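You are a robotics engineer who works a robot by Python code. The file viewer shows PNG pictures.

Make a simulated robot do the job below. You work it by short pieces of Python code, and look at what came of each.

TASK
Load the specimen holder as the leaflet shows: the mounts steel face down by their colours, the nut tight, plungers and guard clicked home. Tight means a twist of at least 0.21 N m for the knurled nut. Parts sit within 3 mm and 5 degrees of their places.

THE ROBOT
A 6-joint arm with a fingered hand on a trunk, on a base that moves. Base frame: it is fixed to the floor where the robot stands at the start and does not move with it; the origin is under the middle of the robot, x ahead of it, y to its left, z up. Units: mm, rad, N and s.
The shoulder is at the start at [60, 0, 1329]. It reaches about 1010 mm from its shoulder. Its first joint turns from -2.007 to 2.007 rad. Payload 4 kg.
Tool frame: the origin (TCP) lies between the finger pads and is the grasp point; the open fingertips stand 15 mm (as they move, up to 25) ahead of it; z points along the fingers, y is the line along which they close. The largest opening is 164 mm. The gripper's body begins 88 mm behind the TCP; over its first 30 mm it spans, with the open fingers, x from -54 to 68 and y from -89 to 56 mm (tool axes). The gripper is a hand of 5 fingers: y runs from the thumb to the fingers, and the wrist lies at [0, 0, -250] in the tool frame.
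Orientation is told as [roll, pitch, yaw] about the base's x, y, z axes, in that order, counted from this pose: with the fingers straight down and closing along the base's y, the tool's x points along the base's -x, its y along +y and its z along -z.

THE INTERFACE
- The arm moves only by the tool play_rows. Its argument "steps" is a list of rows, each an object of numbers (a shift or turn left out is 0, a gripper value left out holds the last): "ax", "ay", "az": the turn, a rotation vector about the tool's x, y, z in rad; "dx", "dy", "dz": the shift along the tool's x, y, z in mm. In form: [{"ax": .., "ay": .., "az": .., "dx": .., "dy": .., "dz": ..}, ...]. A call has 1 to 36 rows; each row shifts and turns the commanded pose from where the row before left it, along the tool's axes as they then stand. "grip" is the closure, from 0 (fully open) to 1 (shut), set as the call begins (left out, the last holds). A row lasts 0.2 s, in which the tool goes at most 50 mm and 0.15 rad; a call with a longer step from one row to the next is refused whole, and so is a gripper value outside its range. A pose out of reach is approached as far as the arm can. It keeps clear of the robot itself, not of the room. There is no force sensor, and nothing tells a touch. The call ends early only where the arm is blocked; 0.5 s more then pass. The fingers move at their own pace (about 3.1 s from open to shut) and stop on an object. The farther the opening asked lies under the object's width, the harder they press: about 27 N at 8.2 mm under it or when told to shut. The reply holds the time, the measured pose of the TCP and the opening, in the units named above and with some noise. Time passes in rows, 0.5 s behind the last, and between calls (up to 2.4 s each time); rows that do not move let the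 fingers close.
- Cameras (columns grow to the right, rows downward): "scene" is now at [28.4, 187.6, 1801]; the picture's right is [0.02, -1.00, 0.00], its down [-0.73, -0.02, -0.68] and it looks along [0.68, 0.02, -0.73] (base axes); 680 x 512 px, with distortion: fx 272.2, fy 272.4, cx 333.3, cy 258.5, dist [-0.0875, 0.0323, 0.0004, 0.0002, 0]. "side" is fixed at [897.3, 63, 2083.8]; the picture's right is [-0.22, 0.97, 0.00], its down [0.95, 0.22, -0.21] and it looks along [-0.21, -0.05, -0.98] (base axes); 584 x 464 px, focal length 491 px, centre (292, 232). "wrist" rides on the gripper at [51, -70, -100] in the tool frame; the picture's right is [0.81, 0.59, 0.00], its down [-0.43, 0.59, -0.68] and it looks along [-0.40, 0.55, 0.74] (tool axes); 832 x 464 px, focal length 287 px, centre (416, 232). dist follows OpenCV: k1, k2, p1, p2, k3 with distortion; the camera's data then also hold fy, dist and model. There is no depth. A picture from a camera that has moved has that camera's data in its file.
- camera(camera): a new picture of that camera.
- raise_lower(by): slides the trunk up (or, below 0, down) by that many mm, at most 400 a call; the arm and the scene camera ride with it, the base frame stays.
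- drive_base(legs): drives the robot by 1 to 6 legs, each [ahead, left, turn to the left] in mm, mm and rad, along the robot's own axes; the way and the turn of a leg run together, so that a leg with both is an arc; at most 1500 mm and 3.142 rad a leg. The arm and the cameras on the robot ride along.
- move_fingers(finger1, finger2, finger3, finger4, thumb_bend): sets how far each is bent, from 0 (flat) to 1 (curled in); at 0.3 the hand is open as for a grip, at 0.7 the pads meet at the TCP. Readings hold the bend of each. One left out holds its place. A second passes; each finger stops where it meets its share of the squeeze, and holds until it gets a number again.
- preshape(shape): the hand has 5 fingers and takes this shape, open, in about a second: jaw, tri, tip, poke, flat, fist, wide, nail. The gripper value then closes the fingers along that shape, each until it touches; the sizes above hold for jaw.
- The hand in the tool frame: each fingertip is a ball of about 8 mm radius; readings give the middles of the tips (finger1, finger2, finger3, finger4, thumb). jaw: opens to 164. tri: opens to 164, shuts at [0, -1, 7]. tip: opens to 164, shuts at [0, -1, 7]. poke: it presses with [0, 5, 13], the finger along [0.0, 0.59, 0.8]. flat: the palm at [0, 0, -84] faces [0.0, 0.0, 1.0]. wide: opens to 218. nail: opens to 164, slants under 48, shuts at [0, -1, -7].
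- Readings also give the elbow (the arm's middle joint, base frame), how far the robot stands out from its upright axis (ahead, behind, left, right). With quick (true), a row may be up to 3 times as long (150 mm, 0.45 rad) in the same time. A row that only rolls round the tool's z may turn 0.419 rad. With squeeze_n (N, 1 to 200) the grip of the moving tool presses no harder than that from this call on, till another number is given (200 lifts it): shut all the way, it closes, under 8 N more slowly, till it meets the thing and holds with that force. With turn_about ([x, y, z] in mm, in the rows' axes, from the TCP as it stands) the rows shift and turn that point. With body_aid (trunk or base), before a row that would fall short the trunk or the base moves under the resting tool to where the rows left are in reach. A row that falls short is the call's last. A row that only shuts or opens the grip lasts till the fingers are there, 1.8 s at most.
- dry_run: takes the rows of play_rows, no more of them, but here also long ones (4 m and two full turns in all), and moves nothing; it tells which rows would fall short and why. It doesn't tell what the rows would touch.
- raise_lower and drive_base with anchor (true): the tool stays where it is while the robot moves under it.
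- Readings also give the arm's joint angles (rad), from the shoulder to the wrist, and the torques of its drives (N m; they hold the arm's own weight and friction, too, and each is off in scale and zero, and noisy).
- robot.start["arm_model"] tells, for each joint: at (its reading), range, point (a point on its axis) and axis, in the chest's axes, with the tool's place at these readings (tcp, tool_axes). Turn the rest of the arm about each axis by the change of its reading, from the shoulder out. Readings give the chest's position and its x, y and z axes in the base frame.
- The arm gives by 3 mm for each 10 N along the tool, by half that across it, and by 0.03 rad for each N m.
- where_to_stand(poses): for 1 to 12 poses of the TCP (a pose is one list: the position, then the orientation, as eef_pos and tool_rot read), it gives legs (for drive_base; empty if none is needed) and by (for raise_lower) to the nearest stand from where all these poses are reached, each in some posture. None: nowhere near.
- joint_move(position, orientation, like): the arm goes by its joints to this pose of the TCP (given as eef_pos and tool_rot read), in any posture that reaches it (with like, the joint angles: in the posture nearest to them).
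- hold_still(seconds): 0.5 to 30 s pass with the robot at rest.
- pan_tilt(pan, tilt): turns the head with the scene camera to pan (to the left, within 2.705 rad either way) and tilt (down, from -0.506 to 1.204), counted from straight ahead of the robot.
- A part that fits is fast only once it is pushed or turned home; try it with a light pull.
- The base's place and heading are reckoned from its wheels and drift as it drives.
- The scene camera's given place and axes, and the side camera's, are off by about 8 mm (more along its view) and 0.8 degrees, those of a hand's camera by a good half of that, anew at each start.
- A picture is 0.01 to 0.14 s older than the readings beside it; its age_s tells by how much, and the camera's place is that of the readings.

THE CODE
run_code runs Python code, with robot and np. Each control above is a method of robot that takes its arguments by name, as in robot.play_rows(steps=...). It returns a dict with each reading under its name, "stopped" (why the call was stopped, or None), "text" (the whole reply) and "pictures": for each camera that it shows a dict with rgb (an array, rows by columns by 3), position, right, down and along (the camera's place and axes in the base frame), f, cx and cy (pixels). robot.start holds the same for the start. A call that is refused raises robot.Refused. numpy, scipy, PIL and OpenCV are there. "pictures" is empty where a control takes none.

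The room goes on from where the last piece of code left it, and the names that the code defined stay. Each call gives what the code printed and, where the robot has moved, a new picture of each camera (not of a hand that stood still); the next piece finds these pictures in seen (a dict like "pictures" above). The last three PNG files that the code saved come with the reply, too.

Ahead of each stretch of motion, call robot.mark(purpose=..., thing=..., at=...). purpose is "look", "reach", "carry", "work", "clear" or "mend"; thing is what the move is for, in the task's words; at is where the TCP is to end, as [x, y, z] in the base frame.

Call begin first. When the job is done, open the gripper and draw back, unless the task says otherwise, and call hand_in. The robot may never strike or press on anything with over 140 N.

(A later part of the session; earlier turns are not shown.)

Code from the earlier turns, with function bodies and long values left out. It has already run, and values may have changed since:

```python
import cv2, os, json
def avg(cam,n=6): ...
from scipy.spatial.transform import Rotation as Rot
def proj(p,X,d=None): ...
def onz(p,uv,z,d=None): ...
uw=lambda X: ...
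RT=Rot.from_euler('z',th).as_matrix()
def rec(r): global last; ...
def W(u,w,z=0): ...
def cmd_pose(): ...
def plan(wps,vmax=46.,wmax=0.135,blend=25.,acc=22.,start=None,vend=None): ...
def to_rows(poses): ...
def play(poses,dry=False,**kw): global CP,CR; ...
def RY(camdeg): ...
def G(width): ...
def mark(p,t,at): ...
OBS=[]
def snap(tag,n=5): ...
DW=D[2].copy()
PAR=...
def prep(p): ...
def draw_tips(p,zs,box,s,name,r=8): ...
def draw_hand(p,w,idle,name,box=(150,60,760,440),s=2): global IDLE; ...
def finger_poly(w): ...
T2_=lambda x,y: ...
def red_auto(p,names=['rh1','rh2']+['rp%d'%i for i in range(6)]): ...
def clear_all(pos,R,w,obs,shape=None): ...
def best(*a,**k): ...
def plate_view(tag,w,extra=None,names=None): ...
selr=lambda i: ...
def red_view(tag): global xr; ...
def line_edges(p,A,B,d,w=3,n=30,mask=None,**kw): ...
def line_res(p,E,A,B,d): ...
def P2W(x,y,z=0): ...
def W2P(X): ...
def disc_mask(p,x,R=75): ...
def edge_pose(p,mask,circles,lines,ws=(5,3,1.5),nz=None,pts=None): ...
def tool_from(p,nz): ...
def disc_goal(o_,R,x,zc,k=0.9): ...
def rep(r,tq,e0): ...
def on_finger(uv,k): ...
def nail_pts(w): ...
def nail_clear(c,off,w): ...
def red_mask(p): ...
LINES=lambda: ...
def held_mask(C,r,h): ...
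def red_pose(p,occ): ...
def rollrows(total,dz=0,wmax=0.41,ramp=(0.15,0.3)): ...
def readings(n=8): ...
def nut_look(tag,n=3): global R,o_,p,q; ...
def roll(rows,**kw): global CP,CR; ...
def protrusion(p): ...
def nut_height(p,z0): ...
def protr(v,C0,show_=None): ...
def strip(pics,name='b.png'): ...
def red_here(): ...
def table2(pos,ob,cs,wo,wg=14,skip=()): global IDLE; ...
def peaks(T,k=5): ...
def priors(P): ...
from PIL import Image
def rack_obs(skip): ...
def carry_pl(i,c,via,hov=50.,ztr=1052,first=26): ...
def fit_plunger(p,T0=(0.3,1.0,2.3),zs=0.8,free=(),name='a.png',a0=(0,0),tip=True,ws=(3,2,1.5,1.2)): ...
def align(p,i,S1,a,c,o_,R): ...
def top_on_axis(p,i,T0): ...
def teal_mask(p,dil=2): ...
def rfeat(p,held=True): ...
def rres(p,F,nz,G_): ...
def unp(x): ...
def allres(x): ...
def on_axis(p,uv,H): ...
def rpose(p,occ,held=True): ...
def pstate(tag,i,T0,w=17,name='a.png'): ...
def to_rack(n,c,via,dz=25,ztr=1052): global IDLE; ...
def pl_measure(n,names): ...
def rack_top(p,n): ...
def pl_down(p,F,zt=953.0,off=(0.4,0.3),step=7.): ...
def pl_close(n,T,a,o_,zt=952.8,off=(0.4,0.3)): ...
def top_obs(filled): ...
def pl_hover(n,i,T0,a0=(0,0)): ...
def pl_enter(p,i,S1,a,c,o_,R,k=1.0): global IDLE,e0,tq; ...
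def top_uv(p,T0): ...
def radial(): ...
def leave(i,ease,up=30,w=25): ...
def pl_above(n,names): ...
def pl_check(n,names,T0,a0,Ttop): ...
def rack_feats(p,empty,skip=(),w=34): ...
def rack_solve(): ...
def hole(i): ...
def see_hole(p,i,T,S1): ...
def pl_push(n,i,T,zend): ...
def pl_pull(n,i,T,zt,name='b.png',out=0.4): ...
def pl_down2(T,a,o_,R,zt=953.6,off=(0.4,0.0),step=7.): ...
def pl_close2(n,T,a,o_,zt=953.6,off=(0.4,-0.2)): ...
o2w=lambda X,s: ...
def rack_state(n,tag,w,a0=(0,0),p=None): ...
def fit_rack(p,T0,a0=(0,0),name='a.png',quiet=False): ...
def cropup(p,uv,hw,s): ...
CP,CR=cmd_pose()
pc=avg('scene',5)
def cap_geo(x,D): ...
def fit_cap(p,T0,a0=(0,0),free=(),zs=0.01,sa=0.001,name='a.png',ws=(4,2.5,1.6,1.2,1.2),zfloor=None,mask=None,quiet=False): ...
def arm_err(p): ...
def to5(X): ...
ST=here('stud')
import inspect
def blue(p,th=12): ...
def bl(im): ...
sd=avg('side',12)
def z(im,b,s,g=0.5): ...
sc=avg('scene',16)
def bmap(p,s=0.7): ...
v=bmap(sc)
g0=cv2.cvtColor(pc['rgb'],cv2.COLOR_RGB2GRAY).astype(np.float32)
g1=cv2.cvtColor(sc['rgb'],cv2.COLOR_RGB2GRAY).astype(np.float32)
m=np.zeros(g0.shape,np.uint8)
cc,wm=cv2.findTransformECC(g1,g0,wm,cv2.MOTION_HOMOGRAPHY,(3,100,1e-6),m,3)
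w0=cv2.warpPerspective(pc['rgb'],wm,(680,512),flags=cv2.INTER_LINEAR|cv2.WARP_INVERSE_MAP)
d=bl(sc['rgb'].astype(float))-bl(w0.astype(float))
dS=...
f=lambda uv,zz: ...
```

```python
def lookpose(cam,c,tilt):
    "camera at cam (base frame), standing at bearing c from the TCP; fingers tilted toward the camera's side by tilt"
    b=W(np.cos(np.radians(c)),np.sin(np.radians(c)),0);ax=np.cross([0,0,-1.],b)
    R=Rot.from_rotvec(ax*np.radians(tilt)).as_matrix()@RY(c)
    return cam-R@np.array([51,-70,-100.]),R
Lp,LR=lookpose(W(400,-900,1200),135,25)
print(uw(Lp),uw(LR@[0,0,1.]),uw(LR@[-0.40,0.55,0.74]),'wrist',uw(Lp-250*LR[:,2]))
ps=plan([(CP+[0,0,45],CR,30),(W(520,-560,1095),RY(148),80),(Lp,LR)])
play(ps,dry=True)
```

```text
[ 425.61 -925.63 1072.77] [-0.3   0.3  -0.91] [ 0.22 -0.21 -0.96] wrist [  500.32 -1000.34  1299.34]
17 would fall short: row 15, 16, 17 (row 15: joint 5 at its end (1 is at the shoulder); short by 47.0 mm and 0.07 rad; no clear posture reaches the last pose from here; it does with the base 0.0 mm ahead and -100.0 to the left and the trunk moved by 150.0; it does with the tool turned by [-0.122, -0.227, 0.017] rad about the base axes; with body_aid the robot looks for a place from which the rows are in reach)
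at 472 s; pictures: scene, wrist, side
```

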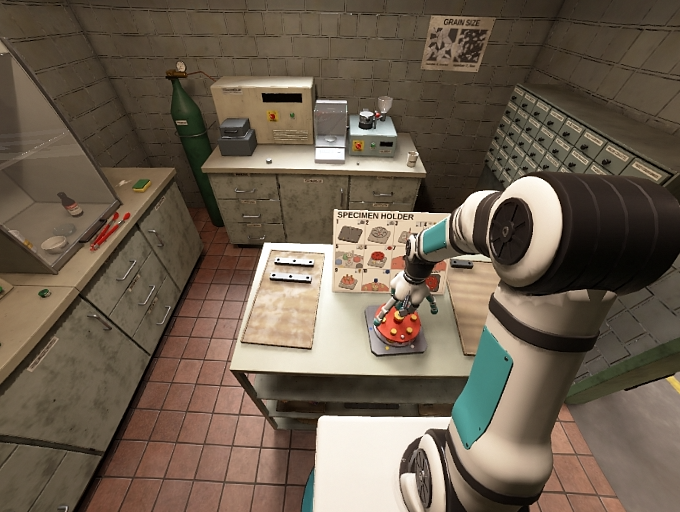

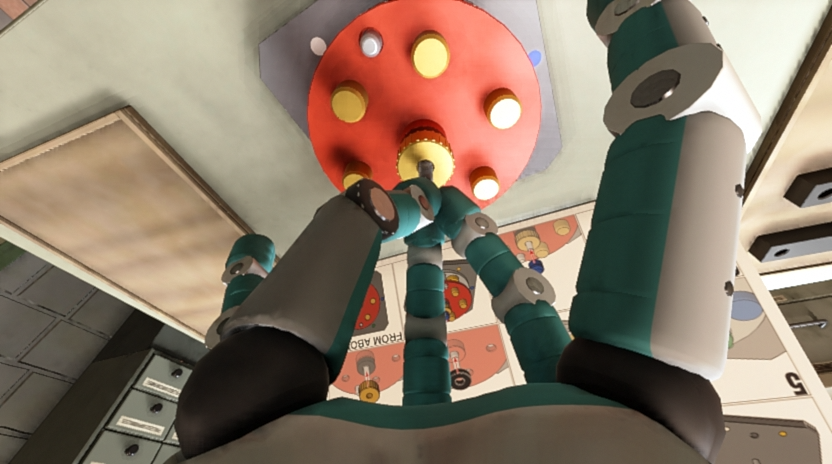

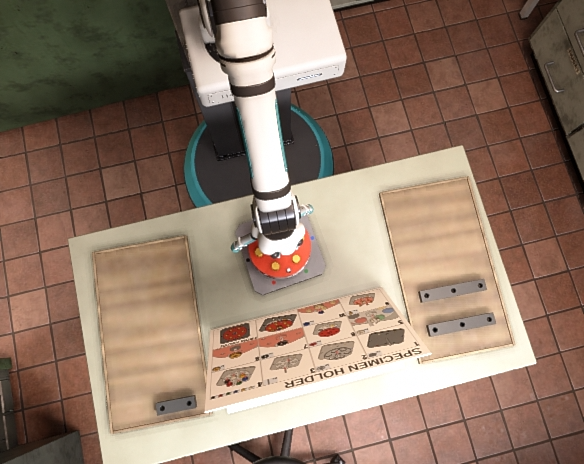

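```python
for cam,c,t in [((390,-880,1160),170,22),((390,-880,1160),185,25),((380,-870,1150),160,18)]:
    Lp,LR=lookpose(W(*cam),c,t);print(cam,c,t,uw(Lp).round())
    ps=plan([(CP+[0,0,45],CR,30),(W(520,-560,1085),RY(c),80),(Lp,LR)])
    play(ps,dry=True)
```

```text
(390, -880, 1160) 170 22 [ 432. -887. 1035.]
16 every row is in reach

(390, -880, 1160) 185 25 [ 426. -877. 1033.]
16 every row is in reach

(380, -870, 1150) 160 18 [ 428. -888. 1028.]
16 every row is in reach
at 472 s; pictures: scene, wrist, side
```

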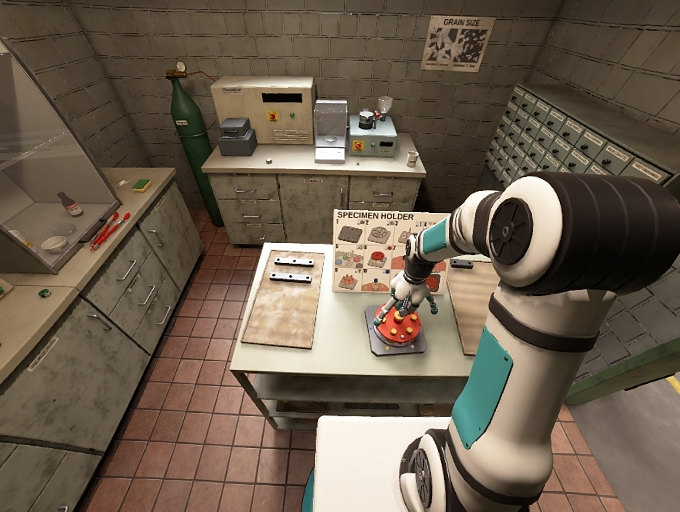

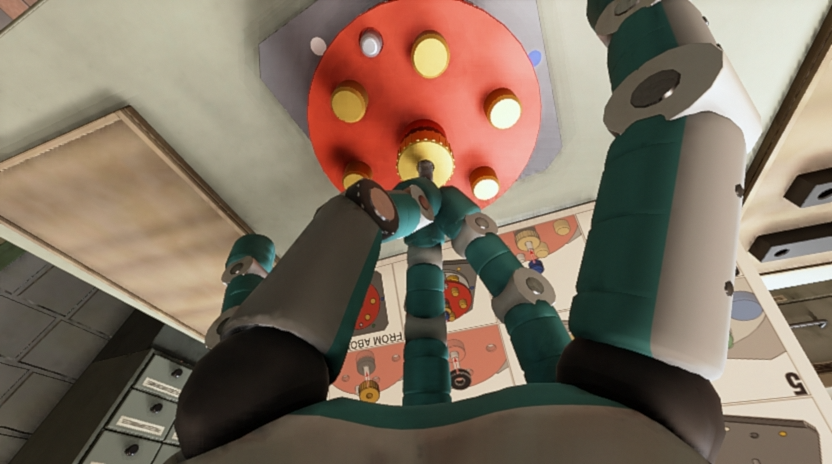

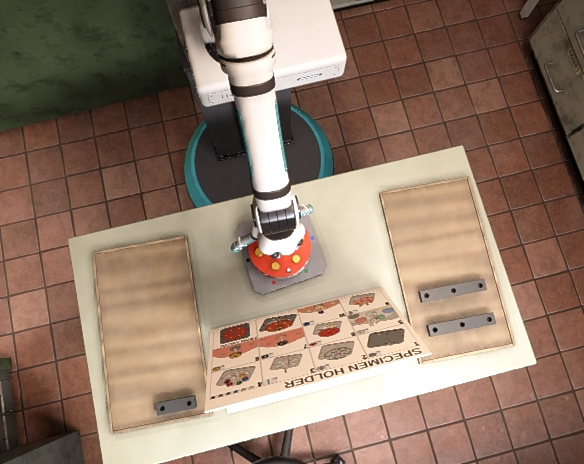

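```python
Lp,LR=lookpose(W(390,-885,1160),175,22)
ps=plan([(CP+[0,0,45],CR,30),(W(520,-560,1085),RY(170),80),(Lp,LR)])
mark('mend','guard',Lp)
r=play(ps,grip=G(130))
p=snap('search1',10)
print(blue(p,6))
Image.fromarray(z(p['rgb'].astype(float),(0,0,832,464),2,0.6)).save('a.png')
```

```text
t 476.0 cmd [ 787.58 -597.32 1034.84] err [ 0.72 -0.38 -3.04] rot err mrad [-3.48  0.68 -1.07] w 130.7
search1 201 cam in cmd [ 49.56 -66.97 -98.2 ] rot [ 2.26 -1.73  2.72]
[([554.0, 79.7], 2617, [54.0, 120.0, 128.0]), ([531.5, 39.5], 2, [59.0, 128.0, 134.0]), ([519.2, 55.2], 5, [58.0, 126.0, 133.0]), ([594.9, 116.9], 64, [35.0, 83.0, 90.0]), ([824.0, 462.6], 8, [55.0, 57.0, 80.0])]
at 476 s; pictures: scene, wrist, side, a.png
```

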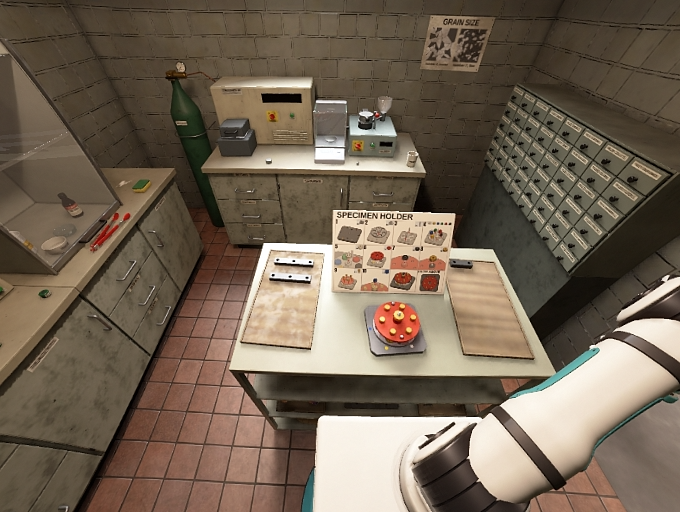

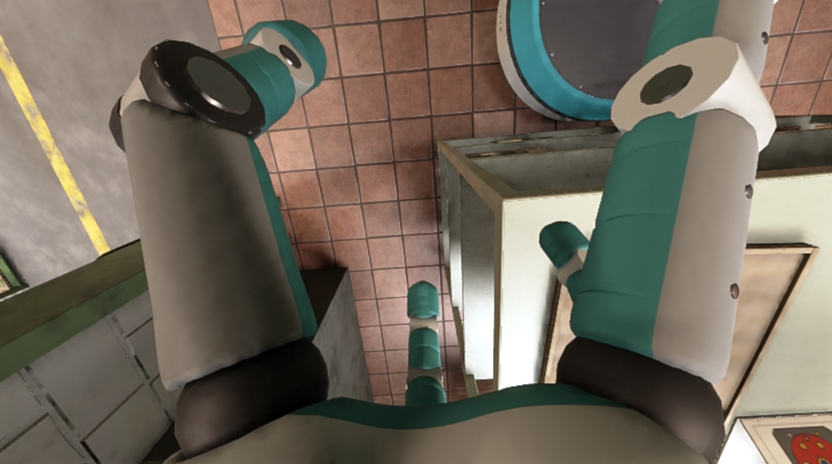

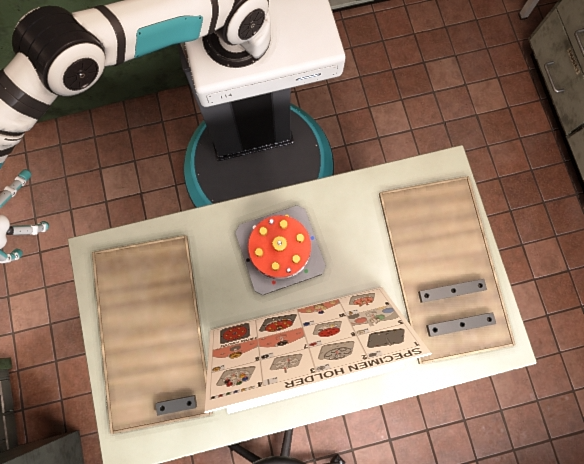

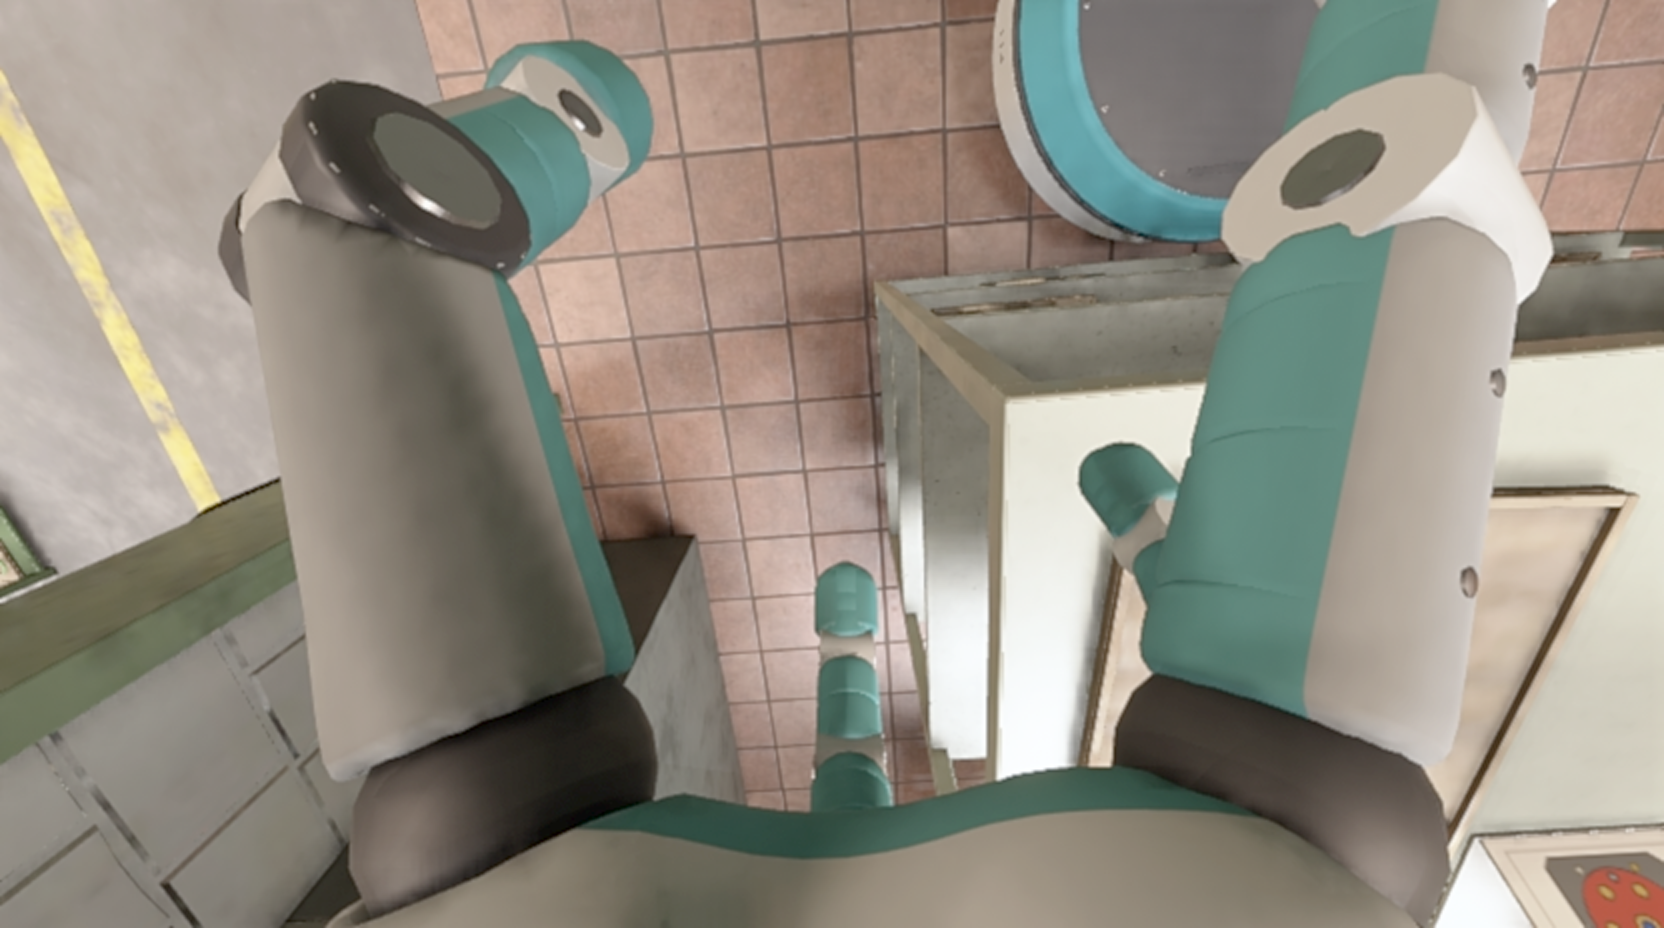

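```python
sd=avg('side',8);sc=avg('scene',12)
print(blue(sd,6));print(blue(sc,4))
Image.fromarray(z(sc['rgb'].astype(float),(300,190,600,440),5,0.6)).save('a.png')
Image.fromarray(z(sd['rgb'].astype(float),(150,60,400,310),5,0.6)).save('b.png')
def topview(p,d,zz=8,ur=(-700,2400),wr=(-2200,1300),s=3.):
    us=np.arange(ur[1],ur[0],-s);ws=np.arange(wr[1],wr[0],-s);U,Wd=np.meshgrid(us,ws,indexing='ij')
    X=np.c_[U.ravel(),Wd.ravel(),np.full(U.size,zz)]@RT.T
    uv=proj(p,X,d);dep=(X-p['position'])@np.array(p['along']);ray_=np.linalg.norm(X-p['position'],axis=1);uv[dep<0.4*ray_]=-10
    m=uv.reshape(U.shape+(2,)).astype(np.float32)-0.5
    return cv2.remap((255*(p['rgb']/255.)**0.6).astype(np.uint8),m[...,0],m[...,1],cv2.INTER_LINEAR)
Image.fromarray(topview(p,DW)).save('c.png')
```

```text
[([312.8, 75.4], 5, [196.0, 197.0, 206.0]), ([304.3, 77.3], 3, [196.0, 197.0, 204.0]), ([299.8, 78.4], 5, [197.0, 198.0, 206.0]), ([321.0, 146.5], 2, [65.0, 128.0, 134.0]), ([322.5, 153.5], 2, [62.0, 124.0, 132.0]), ([322.4, 169.2], 13, [59.0, 120.0, 127.0]), ([312.4, 237.4], 16, [145.0, 143.0, 186.0]), ([387.6, 310.4], 8, [135.0, 133.0, 144.0]), ([306.2, 323.6], 5, [47.0, 43.0, 59.0]), ([244.2, 378.8], 4, [61.0, 55.0, 75.0])]
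[([339.0, 152.0], 3, [208.0, 211.0, 217.0]), ([337.5, 261.5], 4, [140.0, 138.0, 146.0]), ([386.5, 271.0], 6, [42.0, 42.0, 57.0]), ([375.0, 279.5], 2, [47.0, 42.0, 54.0]), ([369.6, 328.1], 17, [152.0, 155.0, 176.0])]
at 476 s; pictures: a.png, b.png, c.png
```

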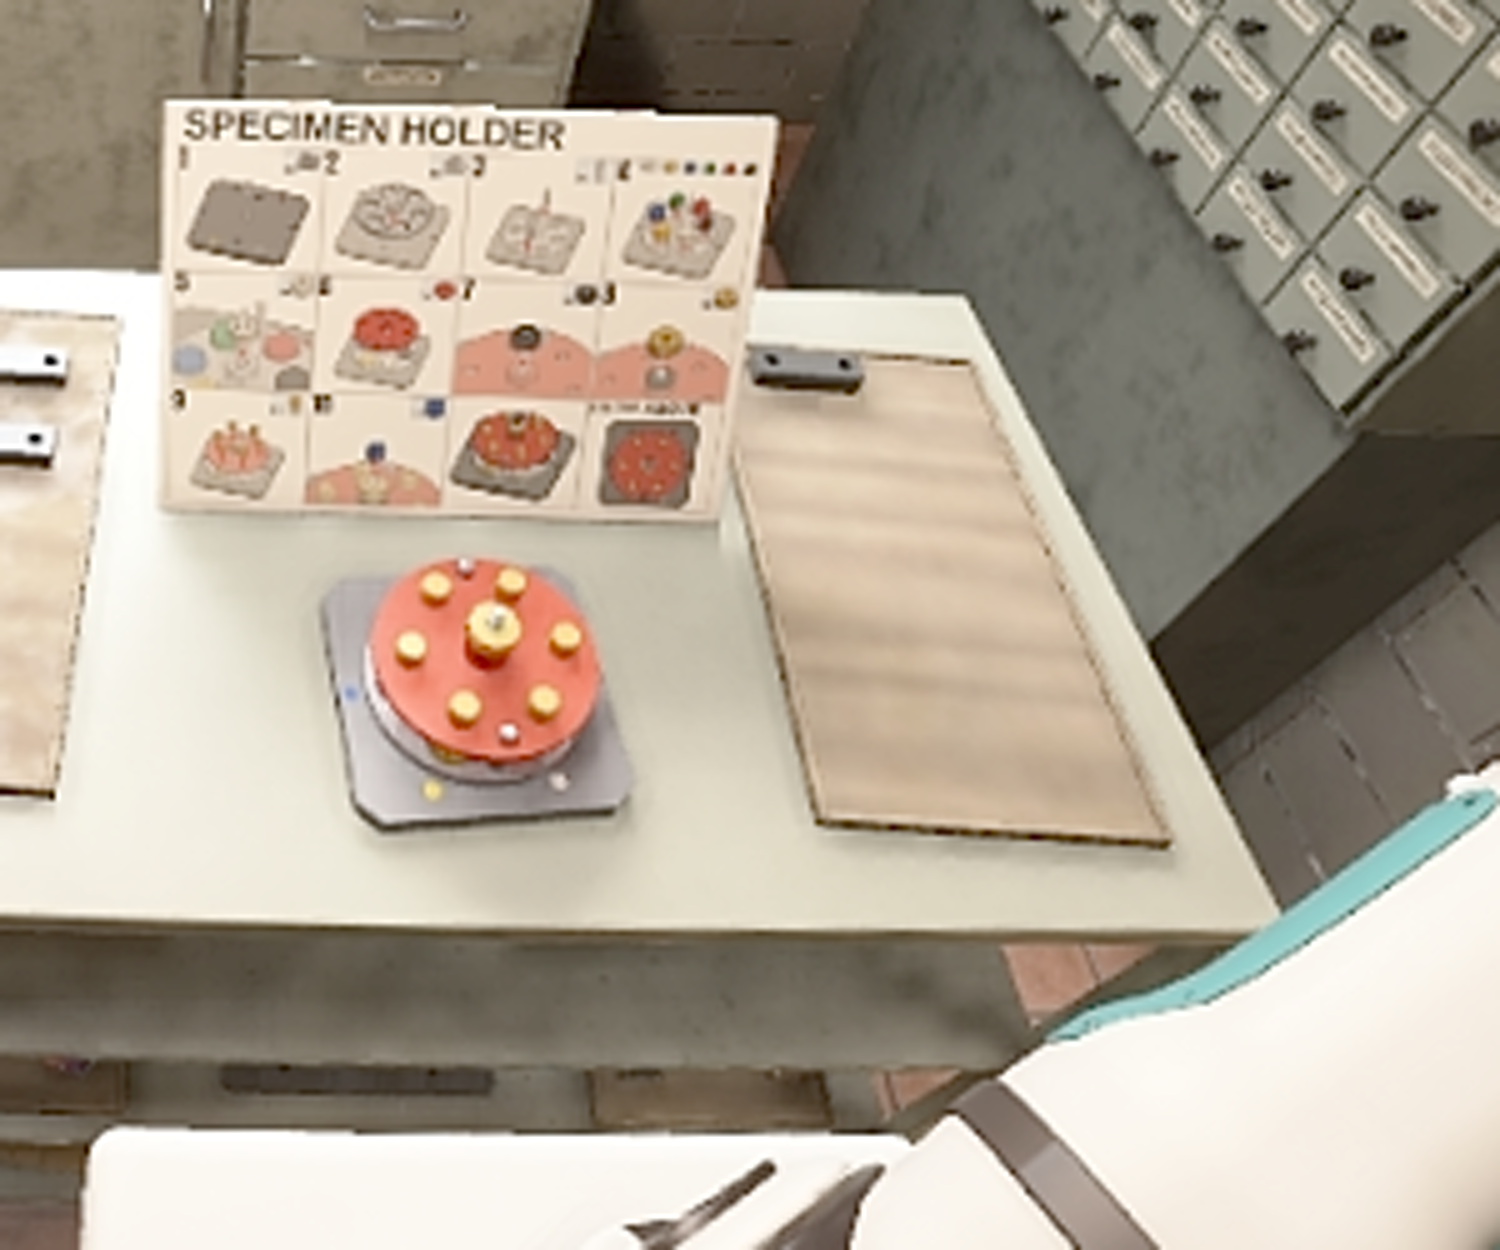

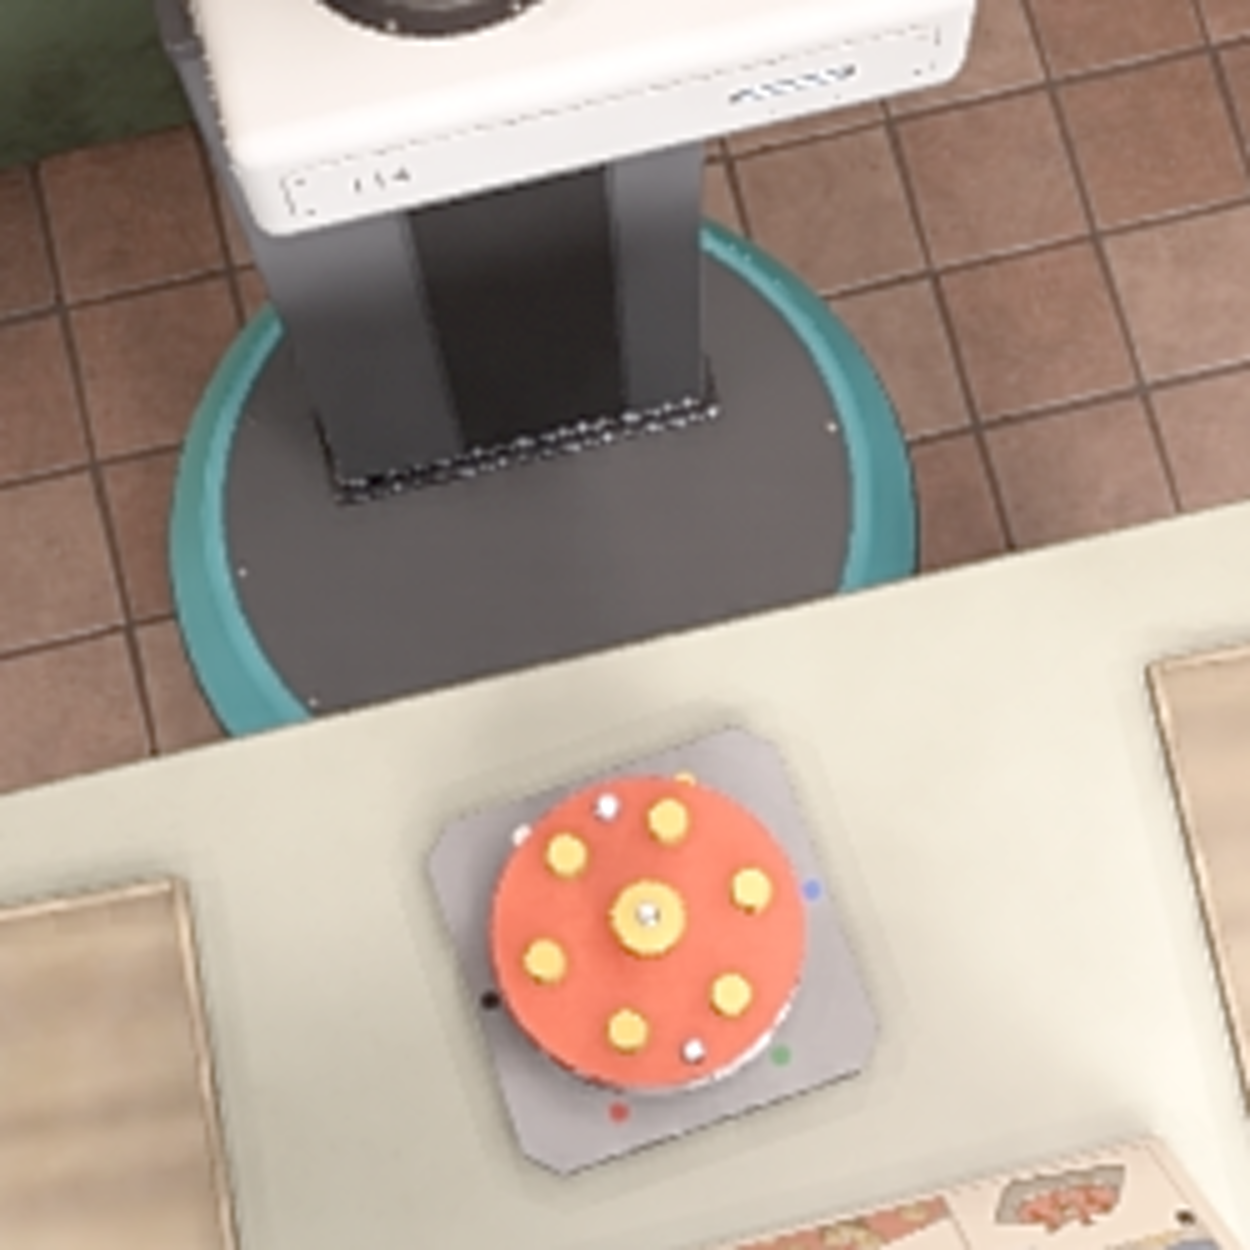

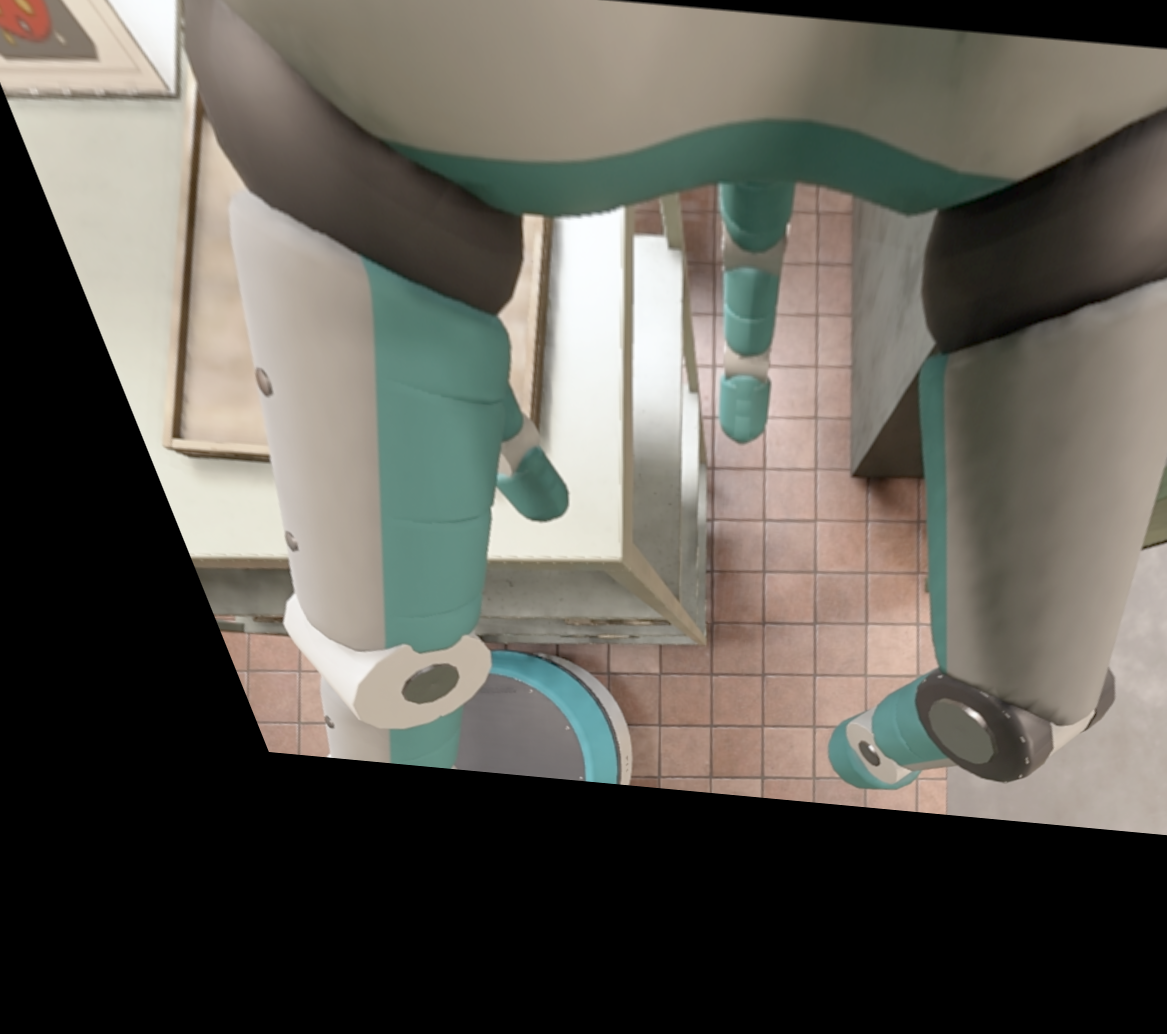

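```python
tg=W(850,-528,950);cands=[]
for i,o in enumerate(OBS):
    if o['rgb'].shape[1]!=832: continue
    c=uw(np.array(o['position']));dep=(tg-o['position'])@np.array(o['along'])
    if dep>30:
        uv=proj(o,tg)[0]
        if 0<uv[0]<832 and 0<uv[1]<400 and c[1]<-560: cands.append(i);print(i,o.get('tag'),c.round(),uv.round())
```

```text
0 holder_above [ 524. -659. 1082.] [533. 369.]
8 pin1_above [ 823. -678. 1101.] [695. 111.]
9 pin1_at [ 824. -675. 1077.] [729. 127.]
10 pin1_gripped [ 824. -676. 1077.] [731. 126.]
16 pin2_at [ 831. -625. 1074.] [627. 109.]
17 pin2_gripped [ 831. -623. 1076.] [620. 105.]
66 right_arrive [ 562. -987. 1185.] [538. 349.]
67 spc_above [ 818. -764. 1051.] [789. 272.]
68 spc_held [ 815. -763. 1062.] [764. 260.]
73 red_above [ 712. -645. 1060.] [597. 280.]
74 red_held [ 707. -641. 1070.] [583. 272.]
88 nut_above [ 825. -833. 1049.] [412. 392.]
89 nut_held [ 821. -833. 1063.] [409. 378.]
196 cap_arrive [ 501. -609. 1161.] [475. 319.]
at 476 s; pictures: none, as the robot has not moved
```

```python
Image.fromarray(np.vstack([np.hstack([OBS[a]['rgb'],OBS[b]['rgb']]) for a,b in ((8,66),(67,88))])).save('a.png')
Image.fromarray(z(robot.start['pictures']['scene']['rgb'].astype(float),(0,0,680,512),2,0.7)).save('b.png')
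```

```text
at 476 s; pictures: a.png, b.png
```

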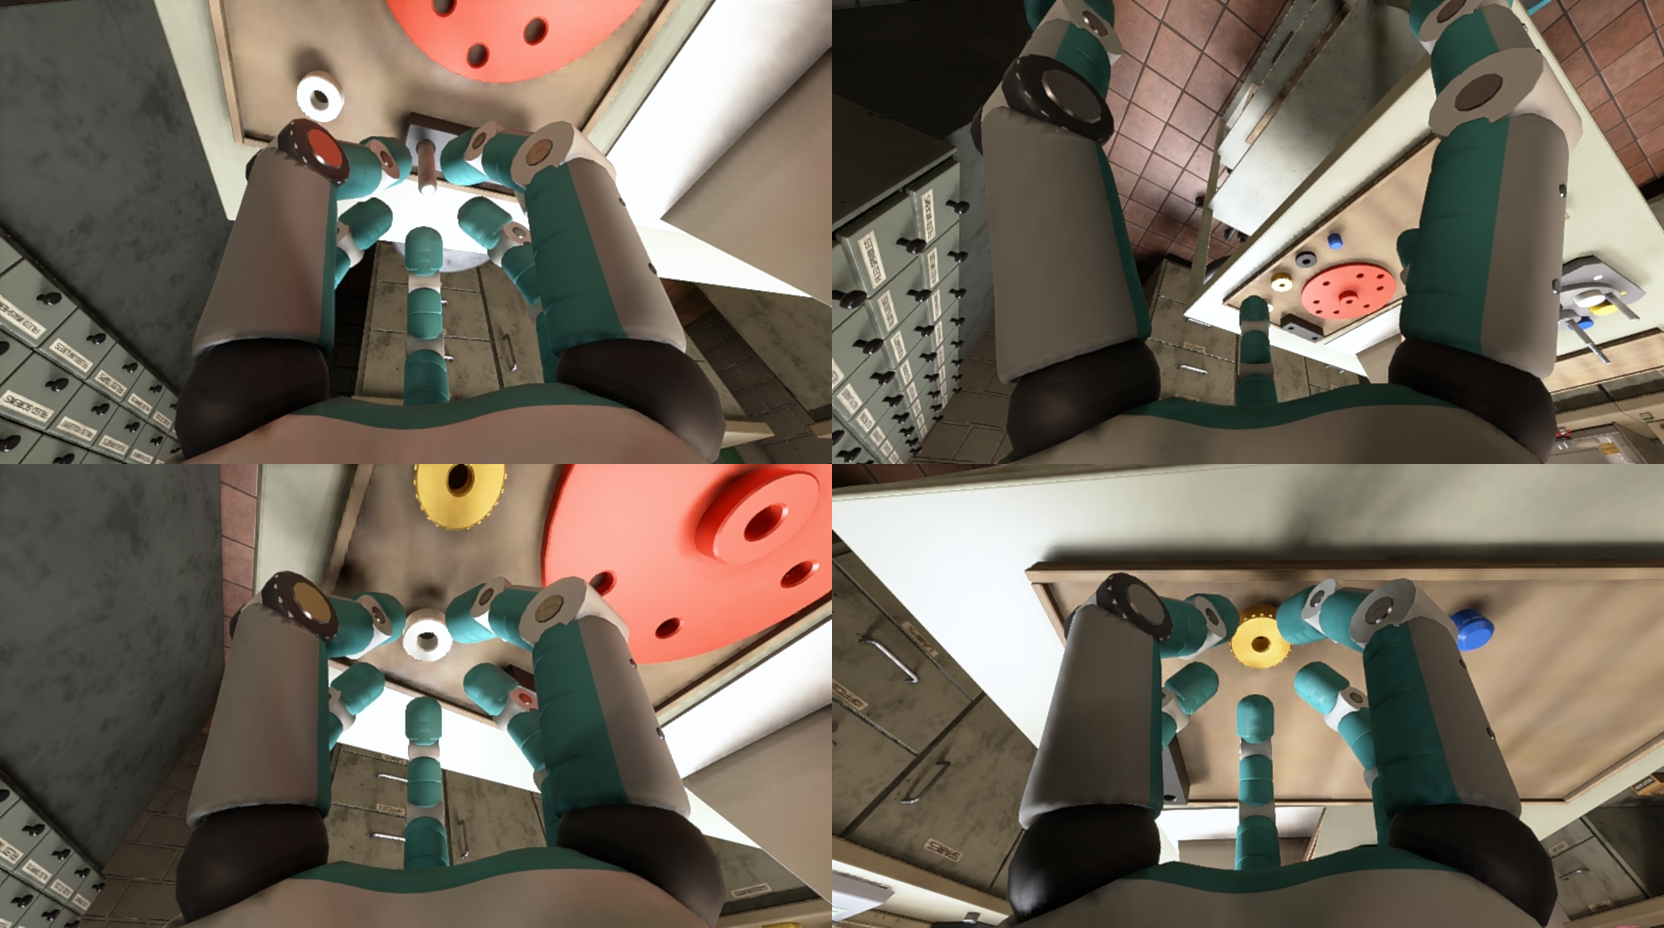

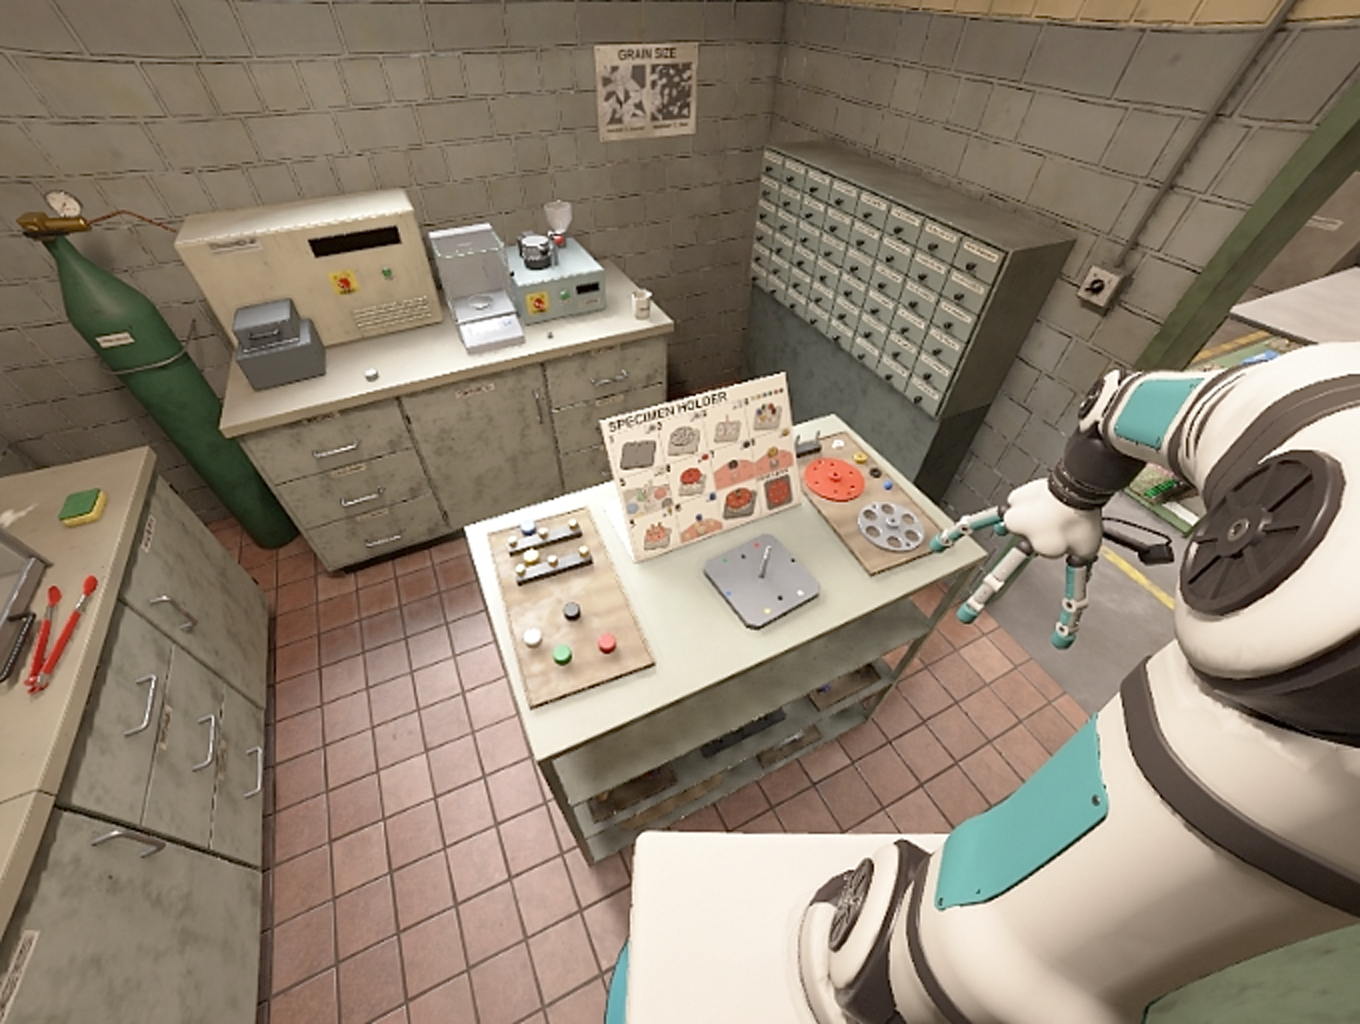

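```python
B1=lookpose(W(590,-900,1180),215,0)
B2=lookpose(W(815,-810,1085),255,-12)
print(uw(B1[0]),uw(B2[0]))
ps=plan([(B1[0],B1[1],60),B2]);play(ps,dry=True)
for B in (B1,B2):
    Rc=B[1]@np.array([[0.81,-0.43,-0.40],[0.59,0.59,0.55],[0,-0.68,0.74]]);q=dict(position=B[0]+B[1]@[51,-70,-100.],right=Rc[:,0],down=Rc[:,1],along=Rc[:,2],f=287,cx=416,cy=232)
    print(proj(q,np.array([W(770,-528,917),W(930,-528,917),W(770,-116,917),W(930,-116,917),W(1200,-900,0),W(1800,-900,0)])).round())
```

```text
[ 660.95 -850.33 1080.  ] [ 842.32 -708.09 1005.19]
14 would fall short: row 12, 13 (row 12: joint 5 at its end (1 is at the shoulder); short by 11.0 mm and 0.035 rad; no clear posture reaches the last pose from here; it does with the base 100.0 mm ahead and 0.0 to the left; it does with the tool turned by [-0.349, -0.384, -0.07] rad about the base axes; with body_aid the robot looks for a place from which the rows are in reach)

[[548. 288.]
 [476. 331.]
 [674. 356.]
 [603. 381.]
 [333. 129.]
 [287. 218.]]
[[ 524.  244.]
 [ 384.  263.]
 [ 517.  342.]
 [ 445.  346.]
 [ 238. -165.]
 [  49.  -65.]]
at 476 s; pictures: scene, wrist, side
```

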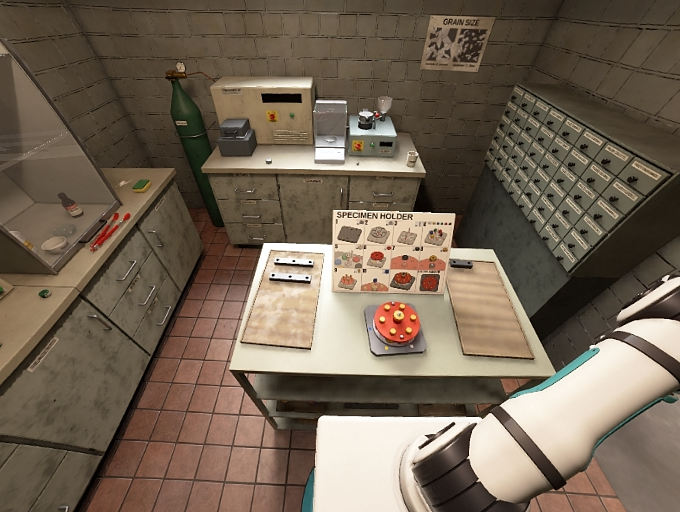

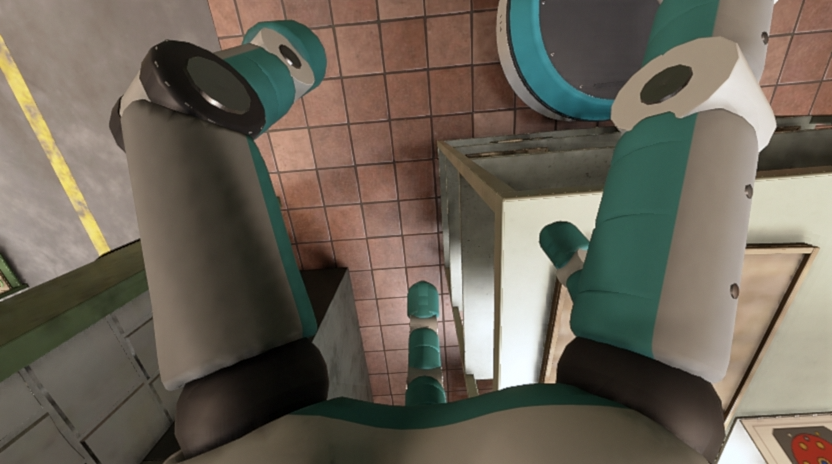

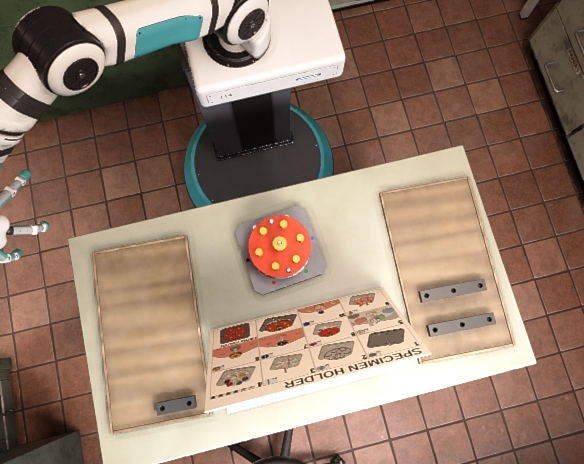

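```python
for cam,c,t in [((835,-780,1085),265,-3),((840,-770,1085),270,0),((830,-780,1085),262,-6)]:
    B2=lookpose(W(*cam),c,t);print(cam,c,t,uw(B2[0]))
    ps=plan([(B1[0],B1[1],60),B2]);play(ps,dry=True)
    B=B2;Rc=B[1]@np.array([[0.81,-0.43,-0.40],[0.59,0.59,0.55],[0,-0.68,0.74]]);q=dict(position=B[0]+B[1]@[51,-70,-100.],right=Rc[:,0],down=Rc[:,1],along=Rc[:,2],f=287,cx=416,cy=232)
    print(proj(q,np.array([W(770,-528,917),W(930,-528,917),W(770,-116,917),W(930,-116,917)])).round().tolist())
```

```text
(835, -780, 1085) 265 -3 [ 843.   -688.63  989.67]
15 every row is in reach

[[501.0, 282.0], [347.0, 289.0], [476.0, 397.0], [398.0, 399.0]]
(840, -770, 1085) 270 0 [ 840.01 -683.39  985.  ]
15 every row is in reach

[[486.0, 295.0], [326.0, 295.0], [451.0, 417.0], [370.0, 417.0]]
(830, -780, 1085) 262 -6 [ 843.45 -684.35  994.6 ]
14 every row is in reach

[[509.0, 264.0], [357.0, 276.0], [489.0, 376.0], [413.0, 379.0]]
at 476 s; pictures: scene, wrist, side
```

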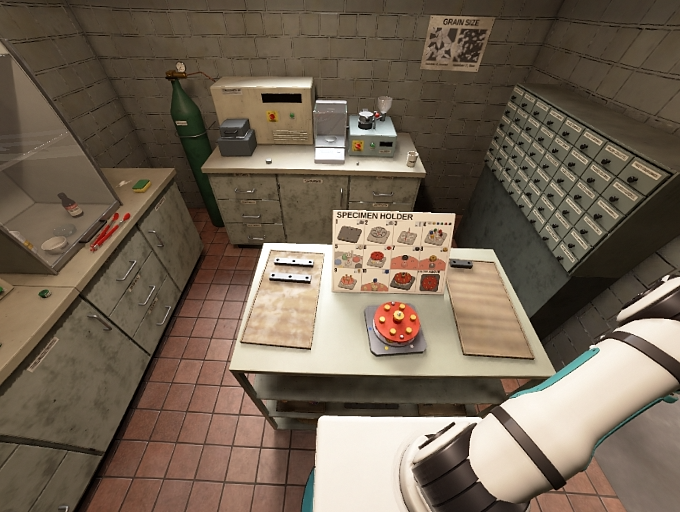

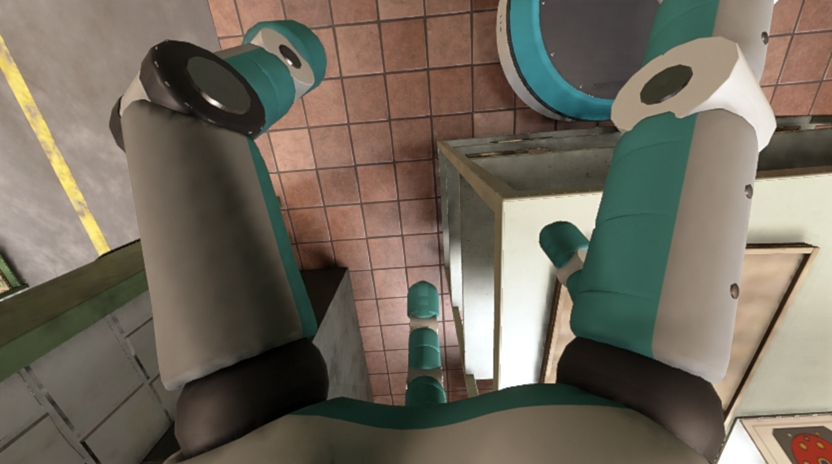

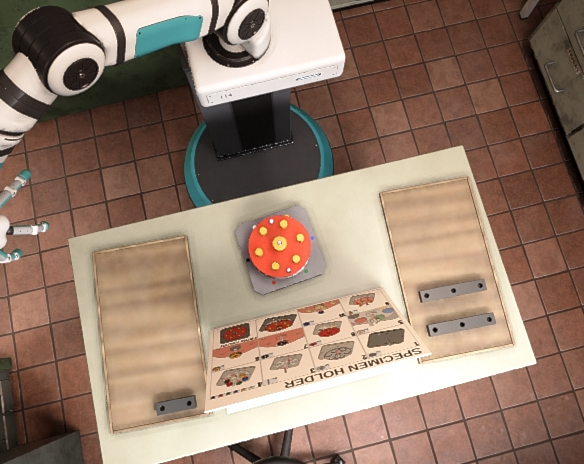

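```python
B2=lookpose(W(830,-780,1085),262,-6)
mark('mend','guard',B2[0])
r=play(plan([B1]));pa=snap('search2',8)
ba=[b for b in blue(pa,8) if b[2][2]>b[2][1]+15];print(ba)
Image.fromarray(z(pa['rgb'].astype(float),(0,0,832,464),2,0.6)).save('a.png')
if not any(b[0][1]<260 and b[0][0]<430 for b in ba):
    r=play(plan([B2]));pb=snap('search3',8)
    print([b for b in blue(pb,8) if b[2][2]>b[2][1]+15])
    Image.fromarray(z(pb['rgb'].astype(float),(0,0,832,464),2,0.8)).save('b.png')
```

```text
t 478.1 cmd [ 973.86 -459.9  1080.  ] err [-1.26  0.4  -0.8 ] rot err mrad [-3.11  0.58 -3.47] w 130.7
search2 202 cam in cmd [  51.08  -69.01 -100.7 ] rot [ 2.76 -3.1   2.16]
[]
t 480.2 cmd [1061.67 -229.37  994.6 ] err [ 0.03 -0.73 -0.3 ] rot err mrad [-2.88 -1.33 -1.33] w 130.7
search3 203 cam in cmd [  50.87  -70.51 -100.44] rot [ 4.5  -0.51  0.36]
[]
at 480 s; pictures: scene, wrist, side, a.png, b.png
```

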